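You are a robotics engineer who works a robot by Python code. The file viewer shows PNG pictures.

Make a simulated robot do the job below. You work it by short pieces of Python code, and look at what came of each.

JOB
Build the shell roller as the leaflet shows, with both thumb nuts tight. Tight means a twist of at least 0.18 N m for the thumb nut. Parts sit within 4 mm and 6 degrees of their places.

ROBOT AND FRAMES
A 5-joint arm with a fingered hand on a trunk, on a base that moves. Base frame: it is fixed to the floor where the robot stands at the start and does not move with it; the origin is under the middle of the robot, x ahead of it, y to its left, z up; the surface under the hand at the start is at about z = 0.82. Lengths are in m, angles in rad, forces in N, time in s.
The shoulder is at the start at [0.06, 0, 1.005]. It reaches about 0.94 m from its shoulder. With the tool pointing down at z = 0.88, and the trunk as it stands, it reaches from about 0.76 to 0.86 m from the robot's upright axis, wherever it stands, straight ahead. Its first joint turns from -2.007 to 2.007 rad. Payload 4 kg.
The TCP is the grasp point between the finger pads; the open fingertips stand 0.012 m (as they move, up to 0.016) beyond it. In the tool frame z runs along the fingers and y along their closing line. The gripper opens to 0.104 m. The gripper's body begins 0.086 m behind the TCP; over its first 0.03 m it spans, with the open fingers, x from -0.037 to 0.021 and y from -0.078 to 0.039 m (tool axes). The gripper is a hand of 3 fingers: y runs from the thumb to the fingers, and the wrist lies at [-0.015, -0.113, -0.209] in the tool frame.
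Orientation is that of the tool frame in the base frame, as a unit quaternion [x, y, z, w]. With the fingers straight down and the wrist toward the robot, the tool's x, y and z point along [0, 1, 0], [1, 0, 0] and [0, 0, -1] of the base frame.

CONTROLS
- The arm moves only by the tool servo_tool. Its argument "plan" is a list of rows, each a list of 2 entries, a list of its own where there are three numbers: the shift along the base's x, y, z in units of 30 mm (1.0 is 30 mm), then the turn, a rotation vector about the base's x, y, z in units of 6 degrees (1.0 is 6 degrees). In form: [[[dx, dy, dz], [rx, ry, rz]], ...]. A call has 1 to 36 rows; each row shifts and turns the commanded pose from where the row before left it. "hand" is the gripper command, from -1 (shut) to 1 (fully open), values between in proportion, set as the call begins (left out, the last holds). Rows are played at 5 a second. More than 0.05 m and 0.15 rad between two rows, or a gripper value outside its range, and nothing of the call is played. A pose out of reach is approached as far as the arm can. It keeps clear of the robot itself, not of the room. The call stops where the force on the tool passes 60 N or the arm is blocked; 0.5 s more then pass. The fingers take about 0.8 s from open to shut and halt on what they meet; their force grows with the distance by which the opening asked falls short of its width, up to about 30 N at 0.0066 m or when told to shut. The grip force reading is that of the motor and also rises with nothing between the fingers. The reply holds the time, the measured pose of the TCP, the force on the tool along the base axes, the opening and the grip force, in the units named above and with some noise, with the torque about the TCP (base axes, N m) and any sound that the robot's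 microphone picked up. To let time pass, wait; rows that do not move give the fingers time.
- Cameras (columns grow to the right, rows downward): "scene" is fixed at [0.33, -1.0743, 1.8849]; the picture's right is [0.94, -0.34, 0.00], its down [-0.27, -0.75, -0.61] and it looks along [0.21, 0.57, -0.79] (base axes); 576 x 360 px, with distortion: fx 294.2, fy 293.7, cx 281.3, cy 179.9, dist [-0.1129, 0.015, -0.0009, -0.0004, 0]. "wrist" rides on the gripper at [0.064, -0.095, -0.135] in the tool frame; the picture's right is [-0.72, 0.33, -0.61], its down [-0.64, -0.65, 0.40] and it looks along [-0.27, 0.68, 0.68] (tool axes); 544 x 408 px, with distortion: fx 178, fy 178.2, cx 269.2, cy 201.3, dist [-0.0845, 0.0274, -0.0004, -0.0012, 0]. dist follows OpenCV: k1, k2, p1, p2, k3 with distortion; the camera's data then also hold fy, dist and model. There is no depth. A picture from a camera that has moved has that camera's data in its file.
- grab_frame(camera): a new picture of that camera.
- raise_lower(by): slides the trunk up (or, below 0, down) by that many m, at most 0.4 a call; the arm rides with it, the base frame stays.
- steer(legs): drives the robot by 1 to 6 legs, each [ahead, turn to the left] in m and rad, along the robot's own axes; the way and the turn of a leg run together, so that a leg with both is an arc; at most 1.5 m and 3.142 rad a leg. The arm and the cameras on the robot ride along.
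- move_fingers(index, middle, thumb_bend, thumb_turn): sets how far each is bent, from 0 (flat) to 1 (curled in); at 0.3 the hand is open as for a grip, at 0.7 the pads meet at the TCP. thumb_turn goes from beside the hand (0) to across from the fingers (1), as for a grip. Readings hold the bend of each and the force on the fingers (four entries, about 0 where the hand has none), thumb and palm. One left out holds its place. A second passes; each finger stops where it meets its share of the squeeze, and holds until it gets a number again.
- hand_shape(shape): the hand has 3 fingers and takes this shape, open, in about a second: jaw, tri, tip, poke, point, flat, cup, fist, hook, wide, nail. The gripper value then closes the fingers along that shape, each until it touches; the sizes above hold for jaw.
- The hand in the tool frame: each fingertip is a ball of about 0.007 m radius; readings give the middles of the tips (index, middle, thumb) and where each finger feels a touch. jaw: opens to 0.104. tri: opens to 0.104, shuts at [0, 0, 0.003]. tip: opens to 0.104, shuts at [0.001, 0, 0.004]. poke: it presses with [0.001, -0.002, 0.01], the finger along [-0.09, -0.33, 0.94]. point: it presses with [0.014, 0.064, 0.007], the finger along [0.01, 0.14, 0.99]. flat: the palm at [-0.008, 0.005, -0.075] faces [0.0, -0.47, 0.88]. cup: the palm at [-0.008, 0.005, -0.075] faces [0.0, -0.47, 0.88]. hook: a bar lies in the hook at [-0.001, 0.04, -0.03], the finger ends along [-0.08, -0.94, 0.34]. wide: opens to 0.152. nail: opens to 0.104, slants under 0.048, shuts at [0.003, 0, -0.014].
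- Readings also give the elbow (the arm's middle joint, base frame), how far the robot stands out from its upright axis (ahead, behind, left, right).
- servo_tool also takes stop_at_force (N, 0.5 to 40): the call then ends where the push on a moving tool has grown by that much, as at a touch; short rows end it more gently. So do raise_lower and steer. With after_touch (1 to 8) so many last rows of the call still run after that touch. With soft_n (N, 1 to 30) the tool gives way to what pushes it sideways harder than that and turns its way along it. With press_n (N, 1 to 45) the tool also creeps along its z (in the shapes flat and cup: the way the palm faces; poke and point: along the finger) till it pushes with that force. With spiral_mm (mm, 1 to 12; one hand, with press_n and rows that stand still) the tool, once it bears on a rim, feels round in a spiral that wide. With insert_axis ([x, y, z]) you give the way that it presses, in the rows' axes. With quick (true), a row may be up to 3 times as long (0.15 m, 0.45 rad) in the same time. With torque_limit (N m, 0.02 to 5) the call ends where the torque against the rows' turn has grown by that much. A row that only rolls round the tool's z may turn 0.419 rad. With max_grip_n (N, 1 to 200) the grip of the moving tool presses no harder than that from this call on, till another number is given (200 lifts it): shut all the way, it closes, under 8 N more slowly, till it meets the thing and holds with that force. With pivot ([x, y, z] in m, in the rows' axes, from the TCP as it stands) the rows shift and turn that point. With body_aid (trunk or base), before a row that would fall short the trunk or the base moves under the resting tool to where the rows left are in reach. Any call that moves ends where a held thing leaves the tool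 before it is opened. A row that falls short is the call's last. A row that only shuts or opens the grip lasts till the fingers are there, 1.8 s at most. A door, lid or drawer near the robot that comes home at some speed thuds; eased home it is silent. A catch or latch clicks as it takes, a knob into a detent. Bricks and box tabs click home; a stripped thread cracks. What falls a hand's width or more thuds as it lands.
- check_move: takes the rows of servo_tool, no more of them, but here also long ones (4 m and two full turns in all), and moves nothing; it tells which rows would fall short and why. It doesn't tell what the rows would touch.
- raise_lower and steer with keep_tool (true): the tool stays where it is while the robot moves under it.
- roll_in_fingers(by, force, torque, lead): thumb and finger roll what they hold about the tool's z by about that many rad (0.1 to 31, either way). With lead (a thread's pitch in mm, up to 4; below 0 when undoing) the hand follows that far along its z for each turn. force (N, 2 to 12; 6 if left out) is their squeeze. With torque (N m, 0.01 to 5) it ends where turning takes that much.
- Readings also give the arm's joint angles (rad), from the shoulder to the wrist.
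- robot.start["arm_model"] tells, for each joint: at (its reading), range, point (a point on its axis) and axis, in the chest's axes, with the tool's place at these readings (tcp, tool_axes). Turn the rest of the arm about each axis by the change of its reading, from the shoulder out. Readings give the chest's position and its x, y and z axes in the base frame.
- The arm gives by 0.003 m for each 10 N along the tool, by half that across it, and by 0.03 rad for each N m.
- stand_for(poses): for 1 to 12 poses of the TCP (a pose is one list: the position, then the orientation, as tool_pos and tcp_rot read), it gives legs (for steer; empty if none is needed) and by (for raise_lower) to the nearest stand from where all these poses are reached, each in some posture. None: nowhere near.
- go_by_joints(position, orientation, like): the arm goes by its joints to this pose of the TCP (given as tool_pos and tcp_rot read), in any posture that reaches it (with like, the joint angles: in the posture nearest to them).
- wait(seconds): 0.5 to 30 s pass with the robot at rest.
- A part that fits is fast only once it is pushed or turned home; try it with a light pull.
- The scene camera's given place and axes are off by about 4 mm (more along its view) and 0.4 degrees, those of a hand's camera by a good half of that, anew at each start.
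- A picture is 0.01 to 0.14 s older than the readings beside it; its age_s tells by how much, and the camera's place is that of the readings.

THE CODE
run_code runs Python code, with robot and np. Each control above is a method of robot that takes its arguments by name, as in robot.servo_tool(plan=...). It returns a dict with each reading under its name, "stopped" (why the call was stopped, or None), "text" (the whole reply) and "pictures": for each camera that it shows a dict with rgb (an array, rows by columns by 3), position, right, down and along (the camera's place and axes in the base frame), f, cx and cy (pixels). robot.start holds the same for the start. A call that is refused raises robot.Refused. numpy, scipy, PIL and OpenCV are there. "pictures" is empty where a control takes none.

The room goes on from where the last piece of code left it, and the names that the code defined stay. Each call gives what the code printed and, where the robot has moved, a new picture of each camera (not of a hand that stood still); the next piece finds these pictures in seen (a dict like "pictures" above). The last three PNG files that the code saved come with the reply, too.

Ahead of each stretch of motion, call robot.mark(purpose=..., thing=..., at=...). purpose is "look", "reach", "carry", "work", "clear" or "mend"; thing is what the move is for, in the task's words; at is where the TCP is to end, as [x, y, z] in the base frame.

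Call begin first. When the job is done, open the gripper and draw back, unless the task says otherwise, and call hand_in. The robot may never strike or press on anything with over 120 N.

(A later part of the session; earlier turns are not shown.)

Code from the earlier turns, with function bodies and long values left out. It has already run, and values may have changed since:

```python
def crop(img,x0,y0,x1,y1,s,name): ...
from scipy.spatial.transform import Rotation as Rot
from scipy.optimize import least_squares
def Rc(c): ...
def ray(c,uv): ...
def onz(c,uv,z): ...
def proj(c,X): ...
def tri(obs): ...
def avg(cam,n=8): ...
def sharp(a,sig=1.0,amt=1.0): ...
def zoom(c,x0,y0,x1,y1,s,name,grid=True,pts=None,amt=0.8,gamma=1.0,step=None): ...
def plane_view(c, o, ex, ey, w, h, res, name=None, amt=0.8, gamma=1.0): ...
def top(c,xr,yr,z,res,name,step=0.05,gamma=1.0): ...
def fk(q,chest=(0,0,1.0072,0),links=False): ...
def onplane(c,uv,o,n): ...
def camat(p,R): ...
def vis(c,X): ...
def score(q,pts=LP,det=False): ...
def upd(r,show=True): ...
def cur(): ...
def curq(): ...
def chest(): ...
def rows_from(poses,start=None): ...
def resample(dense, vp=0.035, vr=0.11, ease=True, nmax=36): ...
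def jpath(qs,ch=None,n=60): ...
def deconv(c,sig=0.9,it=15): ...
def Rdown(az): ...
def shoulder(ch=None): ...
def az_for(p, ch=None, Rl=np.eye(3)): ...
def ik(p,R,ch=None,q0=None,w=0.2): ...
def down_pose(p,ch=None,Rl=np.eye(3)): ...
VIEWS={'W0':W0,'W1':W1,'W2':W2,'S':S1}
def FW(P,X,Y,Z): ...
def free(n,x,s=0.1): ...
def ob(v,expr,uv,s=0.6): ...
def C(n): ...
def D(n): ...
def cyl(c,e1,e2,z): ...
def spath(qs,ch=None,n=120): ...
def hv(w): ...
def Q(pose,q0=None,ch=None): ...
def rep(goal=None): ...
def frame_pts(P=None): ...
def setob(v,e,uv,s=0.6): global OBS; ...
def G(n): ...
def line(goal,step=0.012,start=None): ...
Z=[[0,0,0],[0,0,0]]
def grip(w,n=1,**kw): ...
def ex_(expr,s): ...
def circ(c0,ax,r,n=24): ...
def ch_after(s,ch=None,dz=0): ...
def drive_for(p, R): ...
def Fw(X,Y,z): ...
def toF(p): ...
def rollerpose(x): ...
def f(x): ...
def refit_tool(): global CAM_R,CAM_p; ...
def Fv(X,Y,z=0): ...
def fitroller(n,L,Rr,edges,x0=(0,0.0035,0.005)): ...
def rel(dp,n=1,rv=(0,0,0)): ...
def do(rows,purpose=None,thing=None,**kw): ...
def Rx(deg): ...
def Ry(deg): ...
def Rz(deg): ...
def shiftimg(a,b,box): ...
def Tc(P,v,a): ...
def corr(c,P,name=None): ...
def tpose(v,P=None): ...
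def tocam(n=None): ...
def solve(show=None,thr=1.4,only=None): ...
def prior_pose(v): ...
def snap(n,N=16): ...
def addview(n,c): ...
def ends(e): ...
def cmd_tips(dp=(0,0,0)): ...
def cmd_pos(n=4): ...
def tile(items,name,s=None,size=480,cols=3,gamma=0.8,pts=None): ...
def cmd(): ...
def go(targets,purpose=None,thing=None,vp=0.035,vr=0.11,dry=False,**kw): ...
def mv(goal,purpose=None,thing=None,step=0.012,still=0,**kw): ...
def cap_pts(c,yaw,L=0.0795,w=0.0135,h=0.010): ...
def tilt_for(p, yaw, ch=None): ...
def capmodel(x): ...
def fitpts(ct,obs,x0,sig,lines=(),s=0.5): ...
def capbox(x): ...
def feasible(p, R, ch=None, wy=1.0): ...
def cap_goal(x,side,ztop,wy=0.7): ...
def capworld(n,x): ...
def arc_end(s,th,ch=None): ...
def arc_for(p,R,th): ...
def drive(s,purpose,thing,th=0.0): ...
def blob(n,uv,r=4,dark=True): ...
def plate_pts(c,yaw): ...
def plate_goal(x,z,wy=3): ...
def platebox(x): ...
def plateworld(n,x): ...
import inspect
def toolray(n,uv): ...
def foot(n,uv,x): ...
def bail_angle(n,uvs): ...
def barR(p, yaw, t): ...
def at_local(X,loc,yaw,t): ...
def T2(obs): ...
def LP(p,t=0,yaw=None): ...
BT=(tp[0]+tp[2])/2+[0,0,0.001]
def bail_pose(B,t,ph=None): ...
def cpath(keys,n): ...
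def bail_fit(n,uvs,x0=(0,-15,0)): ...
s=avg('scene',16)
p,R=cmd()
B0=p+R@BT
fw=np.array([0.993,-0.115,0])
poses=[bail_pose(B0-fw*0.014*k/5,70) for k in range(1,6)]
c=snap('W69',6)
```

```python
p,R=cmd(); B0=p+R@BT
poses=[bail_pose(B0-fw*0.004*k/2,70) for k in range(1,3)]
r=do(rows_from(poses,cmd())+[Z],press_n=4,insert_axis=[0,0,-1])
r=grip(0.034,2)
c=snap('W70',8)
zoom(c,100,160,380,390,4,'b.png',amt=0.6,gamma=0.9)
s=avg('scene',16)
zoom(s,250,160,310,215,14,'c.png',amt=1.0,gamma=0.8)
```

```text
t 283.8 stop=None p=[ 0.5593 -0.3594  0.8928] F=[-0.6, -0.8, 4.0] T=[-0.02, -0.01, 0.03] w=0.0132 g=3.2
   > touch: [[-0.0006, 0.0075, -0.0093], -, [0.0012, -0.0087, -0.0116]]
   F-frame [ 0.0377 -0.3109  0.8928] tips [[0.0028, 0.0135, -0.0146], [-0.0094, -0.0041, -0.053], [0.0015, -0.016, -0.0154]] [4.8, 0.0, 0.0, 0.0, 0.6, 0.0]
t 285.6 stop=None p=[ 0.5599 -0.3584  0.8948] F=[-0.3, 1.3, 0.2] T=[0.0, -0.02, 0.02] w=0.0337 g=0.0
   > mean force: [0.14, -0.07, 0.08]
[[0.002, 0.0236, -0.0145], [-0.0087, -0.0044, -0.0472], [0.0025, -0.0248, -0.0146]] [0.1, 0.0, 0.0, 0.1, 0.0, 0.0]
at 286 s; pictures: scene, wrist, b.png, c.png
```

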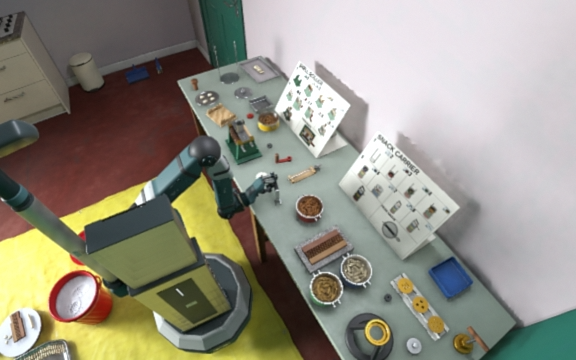

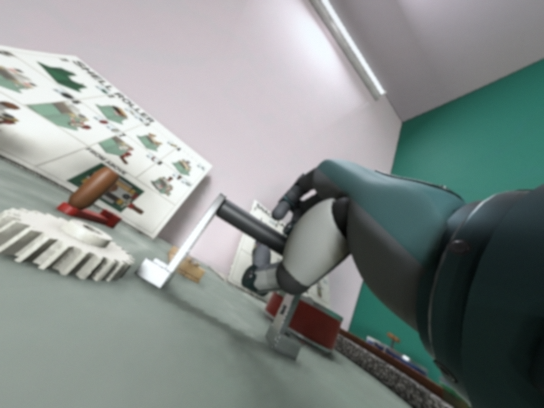

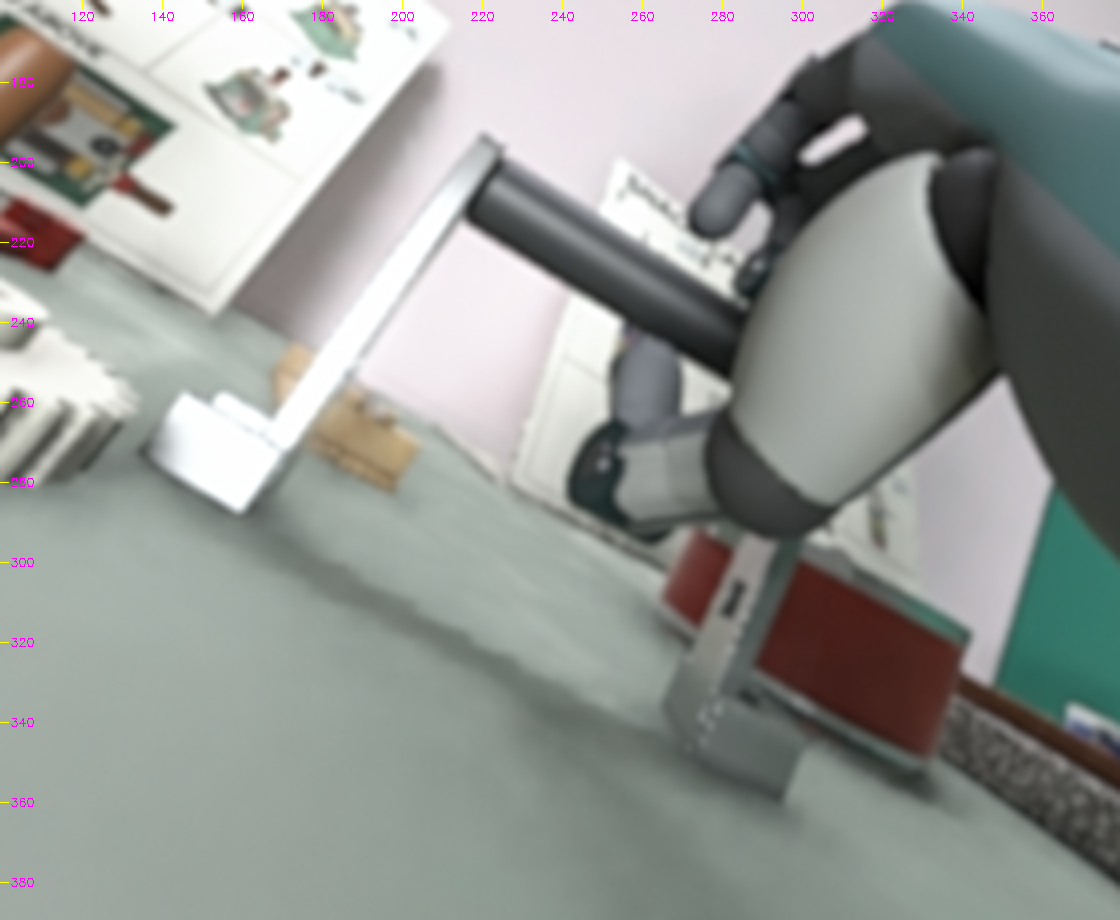

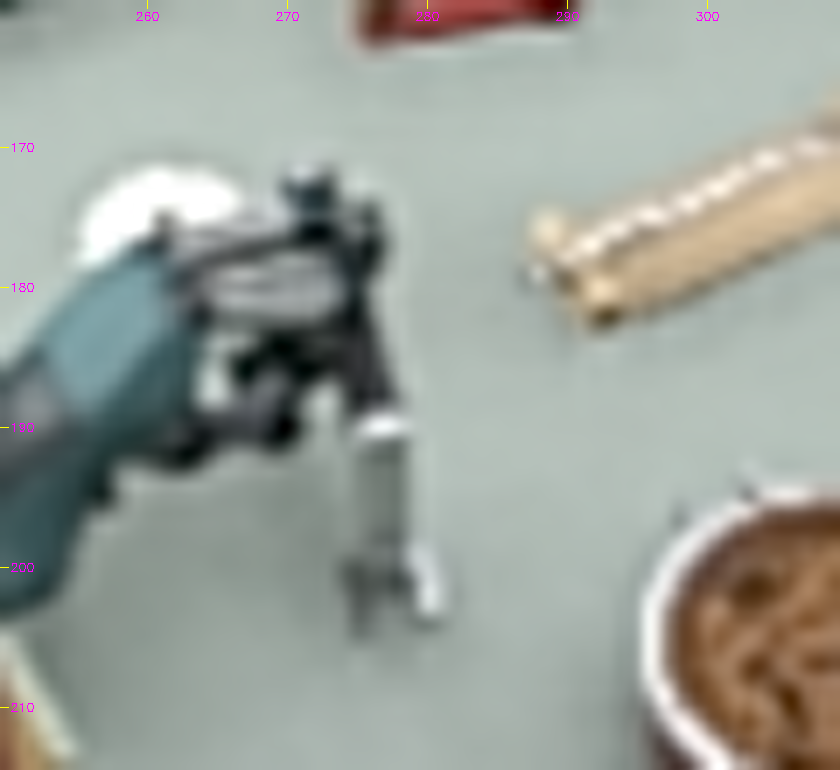

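```python
Bn,barw,legw=bail_fit('W70',[(144.5,257),(171,271.5),(159.5,287.5),(134,272.5),(280,332),(300,342),(295,360.5),(274,347.5),(220,208.5)],(-15,-14,1))
print(onz(C('S7'),(276.7,189.8),0.904), onz(C('S7'),(275.5,205),0.822),onz(C('S7'),(280.5,203.5),0.822))
p,R=cur(); print('bar in tool',R.T@(Bn-p))
```

```text
rot [-20.  -16.7  -0.4] shift [0.0015 0.0006 0.0098] rms 1.08 beta 85.5 bar [ 0.5546 -0.3555  0.8969] bar dir [0.146 0.989 0.01 ]
[[ 0.5429 -0.2879  0.8334]
 [ 0.54   -0.3074  0.8332]
 [ 0.5398 -0.3077  0.8227]
 [ 0.5428 -0.2878  0.8224]
 [ 0.5269 -0.3963  0.8349]
 [ 0.5241 -0.4149  0.8353]
 [ 0.524  -0.4155  0.8244]
 [ 0.5267 -0.3967  0.8239]
 [ 0.5621 -0.3111  0.8973]]
Traceback (most recent call last):
  File "code108", line 2, in <module>
    print(onz(C('S7'),(276.7,189.8),0.904), onz(C('S7'),(275.5,205),0.822),onz(C('S7'),(280.5,203.5),0.822))
          ~~~^^^^^^^^^^^^^^^^^^^^^^^^^^^^^
  File "code2", line 15, in onz
    d=ray(c,uv); p=np.array(c['position'])
  File "code2", line 11, in ray
    n=cv2.undistortPointsIter(uv,K(c),np.array(c['dist'],float),None,None,(3,100,1e-9)).reshape(-1,2)
                                 ~^^^
TypeError: 'numpy.ndarray' object is not callable
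at 286 s; pictures: none, as the robot has not moved
```

```python
def K(c): return np.array([[c['f'],0,c['cx']],[0,c.get('fy',c['f']),c['cy']],[0,0,1.]])
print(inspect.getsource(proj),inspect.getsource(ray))
print(onz(C('S7'),(276.7,189.8),0.904), onz(C('S7'),(275.5,205),0.822),onz(C('S7'),(280.5,203.5),0.822))
c=C('W70')
print(onz(c,(159.5,287.5),0.822),onz(c,(134,272.5),0.822),onz(c,(295,360.5),0.822),onz(c,(274,347.5),0.822))
p,R=cur(); print('bar in tool',R.T@(Bn-p))
```

```text
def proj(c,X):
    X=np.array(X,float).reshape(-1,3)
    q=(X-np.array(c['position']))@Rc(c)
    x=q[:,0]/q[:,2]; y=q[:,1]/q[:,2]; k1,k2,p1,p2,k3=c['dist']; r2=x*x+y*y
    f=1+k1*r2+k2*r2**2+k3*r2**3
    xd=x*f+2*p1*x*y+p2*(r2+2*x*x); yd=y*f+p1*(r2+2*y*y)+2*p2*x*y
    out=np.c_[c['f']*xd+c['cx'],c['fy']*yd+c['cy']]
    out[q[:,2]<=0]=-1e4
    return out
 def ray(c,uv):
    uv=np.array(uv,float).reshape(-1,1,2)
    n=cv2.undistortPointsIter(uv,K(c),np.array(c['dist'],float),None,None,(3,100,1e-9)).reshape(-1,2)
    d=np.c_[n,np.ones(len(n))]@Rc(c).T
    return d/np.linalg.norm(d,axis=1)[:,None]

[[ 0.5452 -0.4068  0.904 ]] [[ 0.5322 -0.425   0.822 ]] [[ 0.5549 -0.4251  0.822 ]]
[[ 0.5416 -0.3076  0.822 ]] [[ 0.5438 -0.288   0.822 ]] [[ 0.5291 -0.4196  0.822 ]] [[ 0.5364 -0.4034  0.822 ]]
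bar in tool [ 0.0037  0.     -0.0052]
at 286 s; pictures: none, as the robot has not moved
```

```python
Bs=np.array([0.552,-0.3555,0.897]); ybs=np.radians(-7.5)
p,R=cmd(); loc0=R.T@(Bs-p); print(loc0)
poses=[]
for k in range(1,12):
    u=k/11; u=u-0.5*np.sin(2*np.pi*u)/(2*np.pi)
    poses.append(at_local(Bs,loc0+(np.array([0.003,-0.0008,-0.0125])-loc0)*min(1,1.3*u),ybs,70-62*u))
print(np.degrees(Rot.from_matrix(poses[0][1]@R.T).as_rotvec()), barR(poses[-1][0],ybs,8)[0])
robot.mark(purpose='mend',thing='carrying handle of the snack carrier',at=list(map(float,poses[-1][0])))
r=do(rows_from(poses,cmd())+[Z]*1)
c=snap('W71',8); bx=np.array([-np.sin(ybs),np.cos(ybs),0]); p,R=cur(); print(R.T@(Bs-p))
zoom(c,100,120,400,400,4,'b.png',amt=0.6,gamma=0.8,pts=proj(C('W71'),np.array([Bs+bx*s for s in (-0.047,0,0.047)])))
```

```text
[ 0.0044  0.0016 -0.008 ]
[1.7561 2.4488 0.4134] 11.272907580515668
t 288.3 stop=None p=[ 0.5548 -0.3562  0.8857] F=[0.0, 0.7, -0.5] T=[0.0, 0.0, 0.04] w=0.0340 g=0.2
   F-frame [ 0.0336 -0.3072  0.8857] tips [[0.0022, 0.0245, -0.0142], [-0.0087, -0.0044, -0.0472], [0.0025, -0.0248, -0.0146]] [0.0, 0.0, 0.1, 0.0, 0.1, 0.0]
[ 0.0026 -0.0012 -0.0113]
at 288 s; pictures: scene, wrist, b.png
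```

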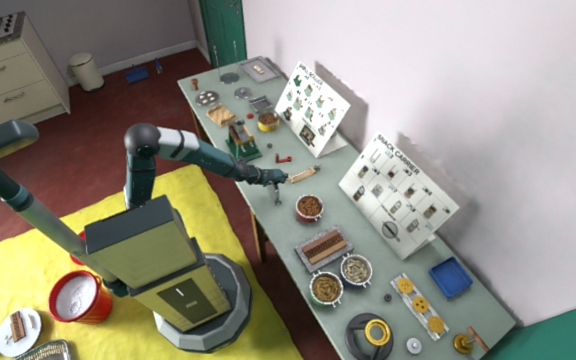

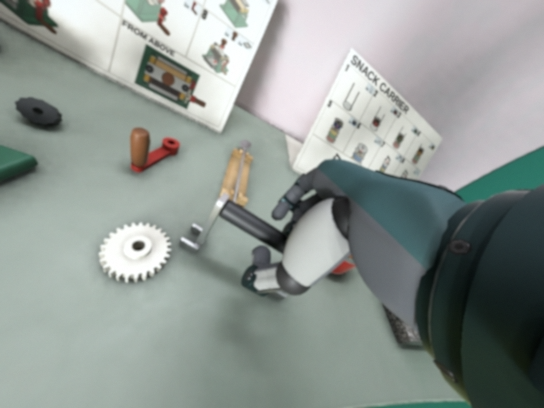

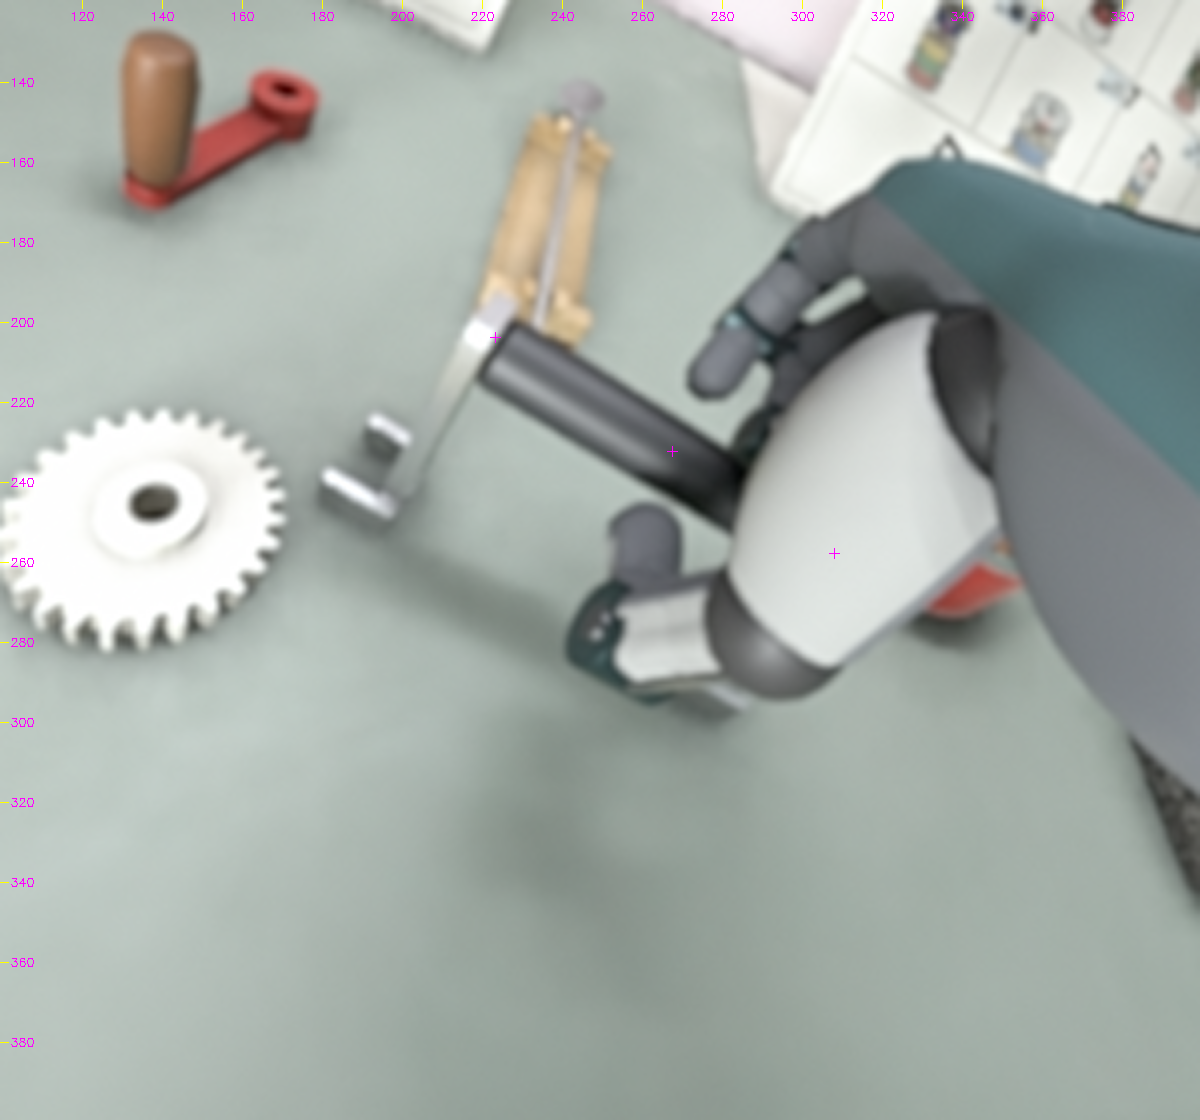

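```python
X,res=T2([('W70',(220.3,207.5)),('W71',(223.5,207))]); print(X,res)
p,R=cur(); print('mid',X-bx*0.045,R.T@(X-bx*0.045-p))
c=C('W71')
print(onz(c,(181,240),0.833),onz(c,(198,249),0.833),onz(c,(193,224),0.833))
tile([('W71',[0.612,-0.088,0.835],32),('W64',[0.612,-0.088,0.835],40),('W62',[0.612,-0.088,0.835],30),('W61',[0.612,-0.088,0.835],35),('W57',[0.612,-0.088,0.835],35),('W58',[0.612,-0.088,0.835],60)],'a.png',size=400,gamma=0.6)
```

```text
[ 0.5565 -0.3103  0.8954] [[0.0, 0.0], [-0.0, -0.0]]
mid [ 0.5507 -0.3549  0.8954] [ 0.0027 -0.0029 -0.0098]
[[ 0.5453 -0.2888  0.833 ]] [[ 0.544  -0.3084  0.833 ]] [[ 0.5691 -0.2904  0.833 ]]
at 288 s; pictures: a.png
```

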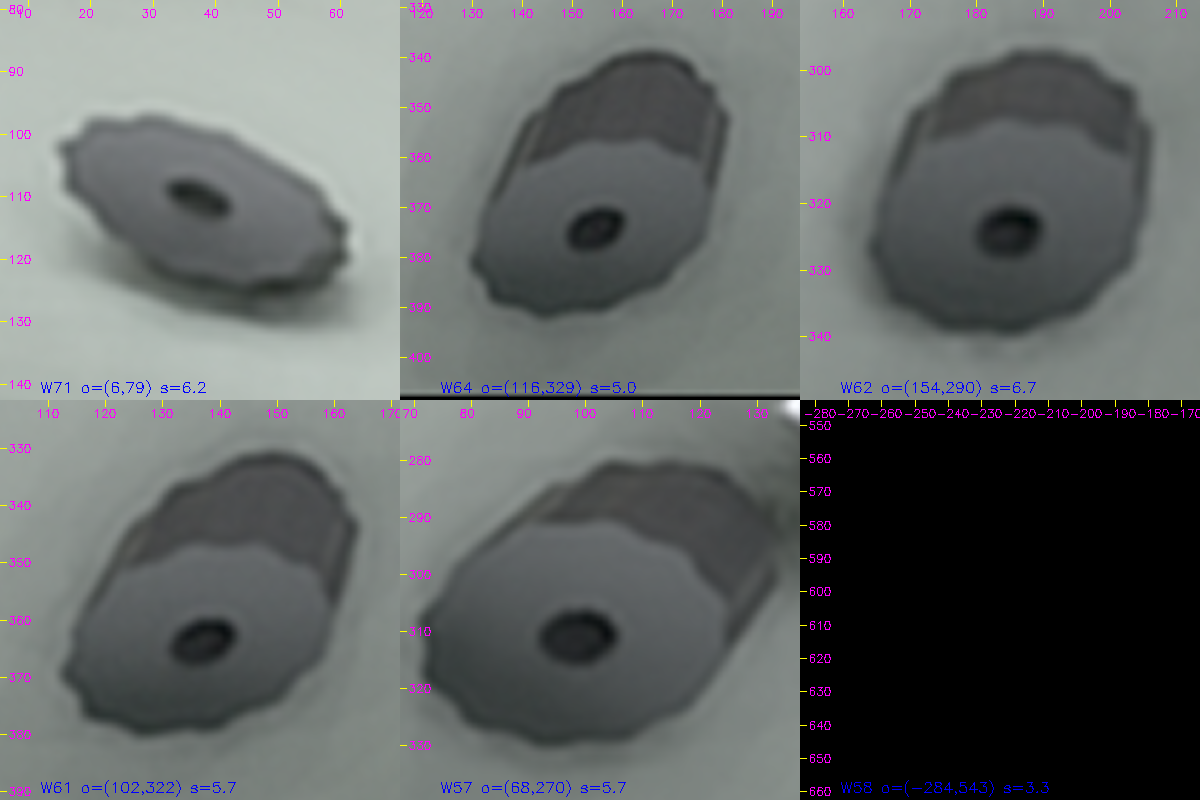

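```python
p,R=cmd()
r=do(rel(R@np.array([0,-0.0012,0.0042]),2),'mend','carrying handle of the snack carrier')
r=grip(0.004,2,max_grip_n=6)
p,R=cur(); tp=np.array(r['fingertips']); BT=(tp[0]+tp[2])/2; B0=p+R@BT; PH=barR(p,ybs,8)[0]
print(B0,PH,np.degrees(Rot.from_matrix(bail_pose(B0,8)[1]@R.T).as_rotvec()))
c=snap('W72',6)
zoom(c,100,120,400,400,4,'b.png',amt=0.6,gamma=0.8)
Pe=bail_pose([0.742,-0.099,0.91],8); Re=Pe[1]@Ry(PH).T; print('final yaw',np.degrees(np.arctan2(-Re[0,0],Re[1,0])))
```

```text
t 289.0 stop=None p=[ 0.5534 -0.3555  0.8821] F=[0.5, -0.3, 4.7] T=[-0.06, 0.04, 0.01] w=0.0340 g=0.1
   > touch: [-, [-0.0113, 0.0011, -0.0247], -]
   F-frame [ 0.0323 -0.3063  0.8821] tips [[0.0022, 0.0245, -0.0142], [-0.0094, -0.0044, -0.0479], [0.0025, -0.0248, -0.0146]] [0.0, 4.3, 0.1, 0.0, 0.1, 0.0]
t 290.9 stop=None p=[ 0.5525 -0.3554  0.8808] F=[0.8, -0.2, 2.9] T=[0.0, 0.0, 0.0] w=0.0121 g=6.5
   > mean force: [0.62, 0.48, 3.73]
   > touch: [[0.0029, 0.0083, -0.0129], -, [0.0026, -0.0097, -0.0148]]
[[0.003, 0.0125, -0.0132], [-0.0084, -0.0029, -0.0543], [0.0021, -0.015, -0.0145]] [8.1, 0.1, 0.1, 0.0, 7.2, 0.0]
[ 0.5493 -0.3552  0.8946] 11.389282697386056 [-0.1396  0.1554  0.0797]
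final yaw 10.590011863497345
at 291 s; pictures: scene, wrist, b.png
```

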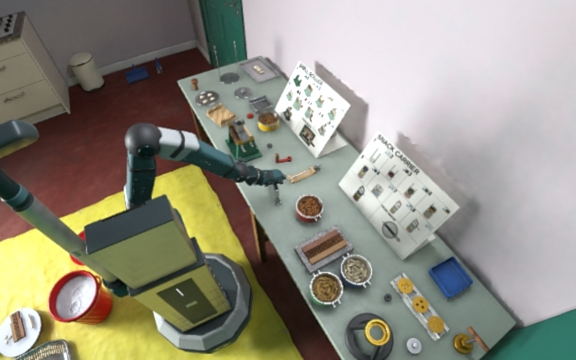

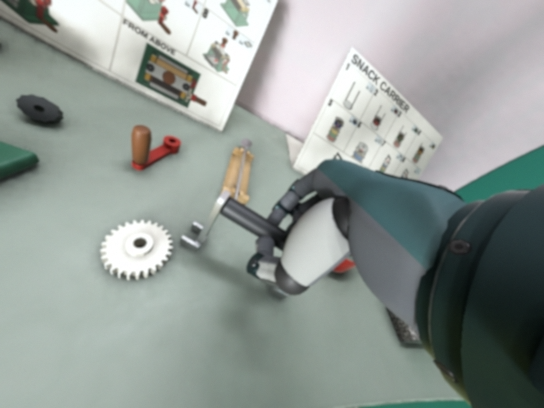

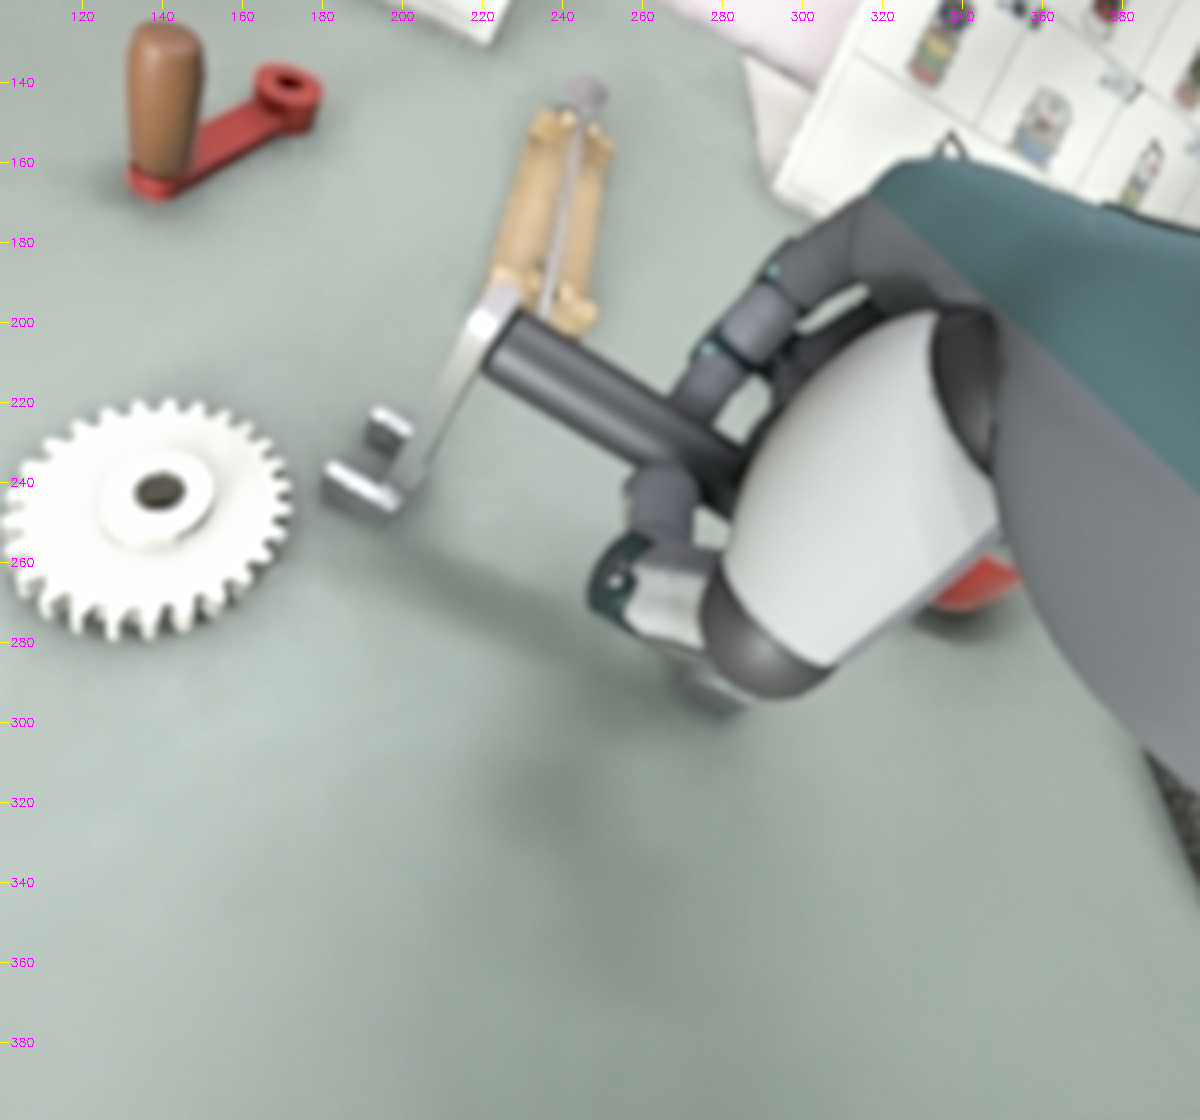

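```python
keys=[[*B0,8],[0.553,-0.352,0.94,8],[0.60,-0.29,0.995,8],[0.695,-0.165,0.995,8],[0.739,-0.104,0.945,8],[0.743,-0.099,0.906,8]]
KK=cpath(keys,21); poses=[bail_pose(k[:3],8) for k in KK]
print(KK[:,:3].round(3))
robot.mark(purpose='mend',thing='carrying handle of the snack carrier',at=list(map(float,poses[-1][0]-[0,0,0.011])))
r=do(rows_from(poses,cmd()))
r=do(rel([0,0,-0.016],5),stop_at_force=3)
c=snap('W73',6)
zoom(c,100,120,400,400,4,'b.png',amt=0.6,gamma=0.8)
p,R=cur(); print(p+R@BT)
```

```text
[[ 0.549 -0.355  0.901]
 [ 0.55  -0.355  0.909]
 [ 0.55  -0.355  0.919]
 [ 0.551 -0.354  0.932]
 [ 0.555 -0.349  0.947]
 [ 0.563 -0.339  0.963]
 [ 0.576 -0.322  0.978]
 [ 0.594 -0.299  0.991]
 [ 0.613 -0.272  1.001]
 [ 0.634 -0.246  1.006]
 [ 0.655 -0.219  1.007]
 [ 0.675 -0.192  1.003]
 [ 0.695 -0.166  0.995]
 [ 0.712 -0.141  0.984]
 [ 0.726 -0.122  0.971]
 [ 0.735 -0.11   0.957]
 [ 0.74  -0.103  0.943]
 [ 0.741 -0.101  0.93 ]
 [ 0.742 -0.1    0.92 ]
 [ 0.743 -0.099  0.913]
 [ 0.743 -0.099  0.906]]
t 295.6 stop=None p=[ 0.7488 -0.0996  0.892 ] F=[-0.7, 0.4, -1.5] T=[-0.01, 0.01, -0.02] w=0.0117 g=5.9
   > touch: [[0.0037, 0.0082, -0.0127], -, [0.0039, -0.0101, -0.0133]]
   F-frame [ 0.2553 -0.0741  0.892 ] tips [[0.003, 0.0125, -0.0132], [-0.009, -0.0022, -0.0587], [0.0021, -0.015, -0.0145]] [6.4, 0.1, 0.1, 0.0, 6.1, 0.1]
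t 297.1 stop=stopped in row 5: the force on the tool changed by as much as was asked; the commanded pose now lies on the row's line, as far along as the tool got p=[ 0.7456 -0.0984  0.8822] F=[0.3, -0.2, -0.3] T=[0.01, 0.02, -0.01] w=0.0118 g=5.5
   > touch: [[0.0025, 0.0089, -0.0132], -, [0.0027, -0.01, -0.014]]
   > stopped in row 5: the force on the tool changed by as much as was asked; the commanded pose now lies on the row's line, as far along as the tool got
   F-frame [ 0.2523 -0.0726  0.8822] tips [[0.003, 0.0125, -0.0132], [-0.009, -0.0022, -0.0587], [0.0021, -0.015, -0.0145]] [6.5, 0.0, 0.0, 0.0, 6.5, 0.0]
[ 0.7425 -0.0992  0.896 ]
at 297 s; pictures: scene, wrist, b.png
```

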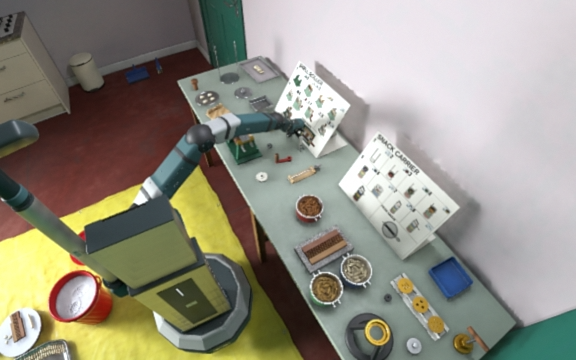

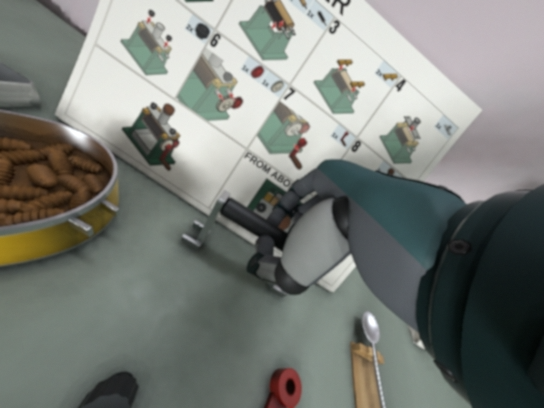

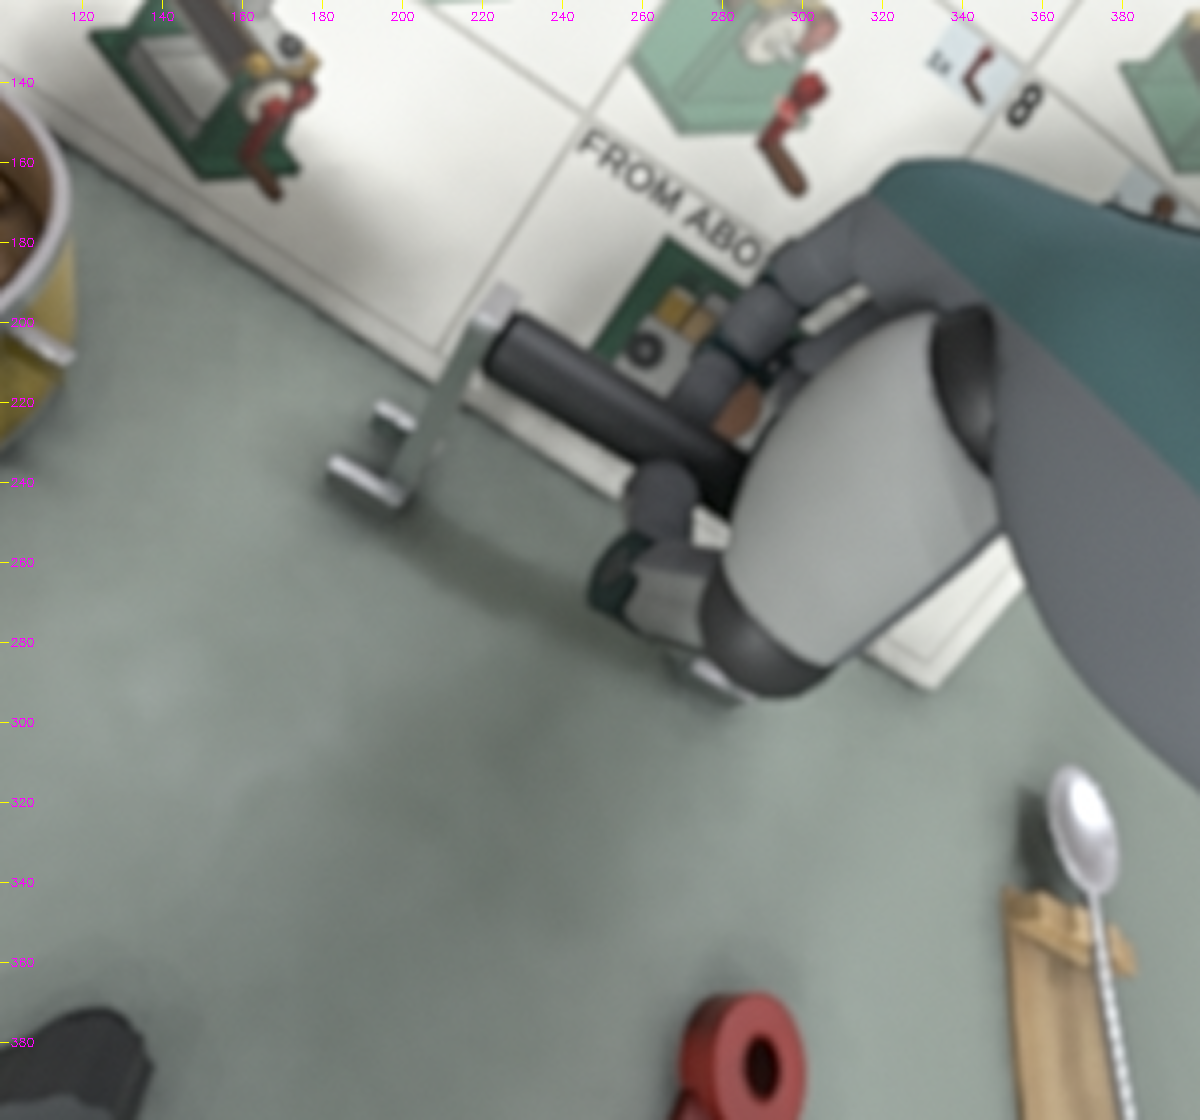

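```python
hobs=[('W71',(37.5,110.3)),('W64',(154.6,374.3)),('W62',(185,324.3)),('W61',(137,363.5)),('W57',(98.7,311))]
Hc,res=T2(hobs); print(Hc,res)
def t2px(o,s,pts,tile0): return [(o[0]+(x-tile0[0]+.5)/s-.5,o[1]+(y-tile0[1]+.5)/s-.5) for x,y in pts]
rimtop={'W71':t2px((6,79),6.25,[(57,150),(90,120),(150,115),(215,133),(280,170),(322,205),(330,245),(300,275),(240,280),(170,262),(105,220),(68,185)],(0,0)),
 'W64':t2px((116,329),5.0,[(470,263),(495,205),(530,160),(580,142),(650,140),(700,160),(712,200),(703,243),(650,292),(600,312),(540,317),(490,300)],(400,0)),
 'W62':t2px((154,290),6.667,[(868,248),(885,190),(935,140),(1000,122),(1075,125),(1125,155),(1140,230),(1120,280),(1060,322),(1000,332),(930,322),(885,292)],(800,0)),
 'W57':t2px((68,270),5.714,[(422,650),(450,580),(530,525),(620,518),(685,550),(728,600),(720,650),(680,710),(610,740),(540,745),(470,725),(430,690)],(400,400))}
rimbot={'W64':t2px((116,329),5.0,[(545,100),(600,62),(650,50),(700,68),(728,115)],(400,0)),
 'W62':t2px((154,290),6.667,[(915,110),(965,65),(1020,50),(1075,55),(1125,85),(1152,130)],(800,0)),
 'W57':t2px((68,270),5.714,[(555,483),(610,462),(680,460),(745,475),(785,520)],(400,400))}
def axis_of(a,b): return np.array([a,b,np.sqrt(max(1e-6,1-a*a-b*b))])
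def resid(x):
    Cn=x[:3]; n=axis_of(x[3],x[4]); out=[]
    for v,uv in hobs: out+=list((proj(C(v),Cn)[0]-uv)*1.0)
    for D_,h in ((rimtop,0),(rimbot,x[6])):
        for v,uvs in D_.items():
            c=C(v); o=np.array(c['position']); d=ray(c,uvs); O=Cn-n*h; t=((O-o)@n)/(d@n); X=o+d*t[:,None]
            out+=list((np.linalg.norm(X-O,axis=1)-x[5])/0.0007)
    return np.array(out)
r_=least_squares(resid,np.r_[Hc,-0.5,0,0.0125,0.01]); x=r_.x; print(x,np.sqrt(np.mean(r_.fun**2)),'tilt',np.degrees(np.arccos(axis_of(x[3],x[4])[2])))
n=axis_of(x[3],x[4]); print('lowest rim point z',x[2]-n[2]*x[6]-x[5]*np.hypot(n[0],n[1]),'highest',x[2]+x[5]*np.hypot(n[0],n[1]))
NUT=x.copy()
# height of the nut when it lay flat
print(T2([('W52',(124.3,283.5)),('W54',(128.5,275.5)),('W48',(226.5,276.5))]),T2([('W52',(124.3,283.5)),('W54',(128.5,275.5))]))
```

```text
[ 0.6103 -0.09    0.8376] [[-0.3, -0.0], [1.1, 1.1], [-0.8, 0.4], [-1.0, -0.7], [1.7, -0.6]]
[ 0.6105 -0.0899  0.8369 -0.6098 -0.303   0.0123  0.0108] 0.8856960497124864 tilt 42.92064908830794
lowest rim point z 0.8206399451615233 highest 0.8453248383964285
(array([ 0.6353, -0.0736,  0.8515]), [[10.0, -17.0], [18.1, -28.4], [-0.4, 27.7]]) (array([ 0.63  , -0.0782,  0.7842]), [[-0.4, -0.1], [0.5, 0.1]])
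at 297 s; pictures: none, as the robot has not moved
```

```python
g=G('n1'); print(g)
L=[]
for n in VIEWS:
    if not n.startswith('W'): continue
    c=C(n); uv=proj(c,g)[0]; d=np.array(c['position'])-g
    if 15<uv[0]<530 and 15<uv[1]<395 and int(n[1:])<48: L.append((n,uv.round(0).tolist(),round(float(np.linalg.norm(d)),3),round(float(np.degrees(np.arcsin(d[2]/np.linalg.norm(d)))))))
print(L)
L.sort(key=lambda t:t[3])
tile([(t[0],g,16) for t in L[:9]],'a.png',size=380,gamma=0.7)
zoom(D('W73'),100,0,230,90,9,'b.png',amt=0,gamma=0.8)
zoom(D('W60'),150,40,260,120,10,'c.png',amt=0,gamma=0.8)
```

```text
[ 0.6924 -0.0595  0.834 ]
[('W0', [135.0, 109.0], 0.472, 43), ('W2', [334.0, 294.0], 0.545, 34), ('W4', [376.0, 285.0], 0.536, 23), ('W5', [398.0, 281.0], 0.519, 17), ('W6', [340.0, 298.0], 0.566, 32), ('W7', [307.0, 257.0], 0.479, 39), ('W8', [267.0, 185.0], 0.438, 40), ('W9', [278.0, 180.0], 0.414, 37), ('W10', [281.0, 183.0], 0.413, 36), ('W11', [282.0, 182.0], 0.409, 35), ('W12', [282.0, 180.0], 0.41, 35), ('W13', [282.0, 179.0], 0.406, 35), ('W14', [285.0, 176.0], 0.403, 34), ('W15', [285.0, 177.0], 0.402, 34), ('W16', [405.0, 315.0], 0.49, 27), ('W17', [438.0, 316.0], 0.477, 23), ('W18', [312.0, 150.0], 0.363, 58), ('W19', [320.0, 154.0], 0.349, 56), ('W20', [333.0, 148.0], 0.316, 52), ('W21', [249.0, 223.0], 0.394, 52), ('W23', [259.0, 101.0], 0.43, 25), ('W24', [269.0, 86.0], 0.415, 20), ('W25', [295.0, 119.0], 0.492, 21), ('W26', [306.0, 107.0], 0.482, 16), ('W27', [300.0, 113.0], 0.488, 18), ('W28', [300.0, 113.0], 0.488, 18), ('W29', [300.0, 113.0], 0.488, 18), ('W31', [238.0, 165.0], 0.401, 43), ('W32', [248.0, 154.0], 0.379, 38), ('W33', [233.0, 175.0], 0.431, 46), ('W34', [386.0, 271.0], 0.945, 19), ('W35', [416.0, 279.0], 0.886, 11), ('W36', [427.0, 274.0],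 0.876, 9), ('W37', [421.0, 275.0], 0.879, 10), ('W38', [283.0, 201.0], 0.432, 40), ('W39', [293.0, 195.0], 0.407, 36), ('W40', [272.0, 214.0], 0.466, 44), ('W41', [251.0, 188.0], 0.459, 45), ('W45', [261.0, 205.0], 0.463, 45), ('W46', [261.0, 199.0], 0.433, 44), ('W47', [265.0, 194.0], 0.417, 42)]
at 297 s; pictures: a.png, b.png, c.png
```

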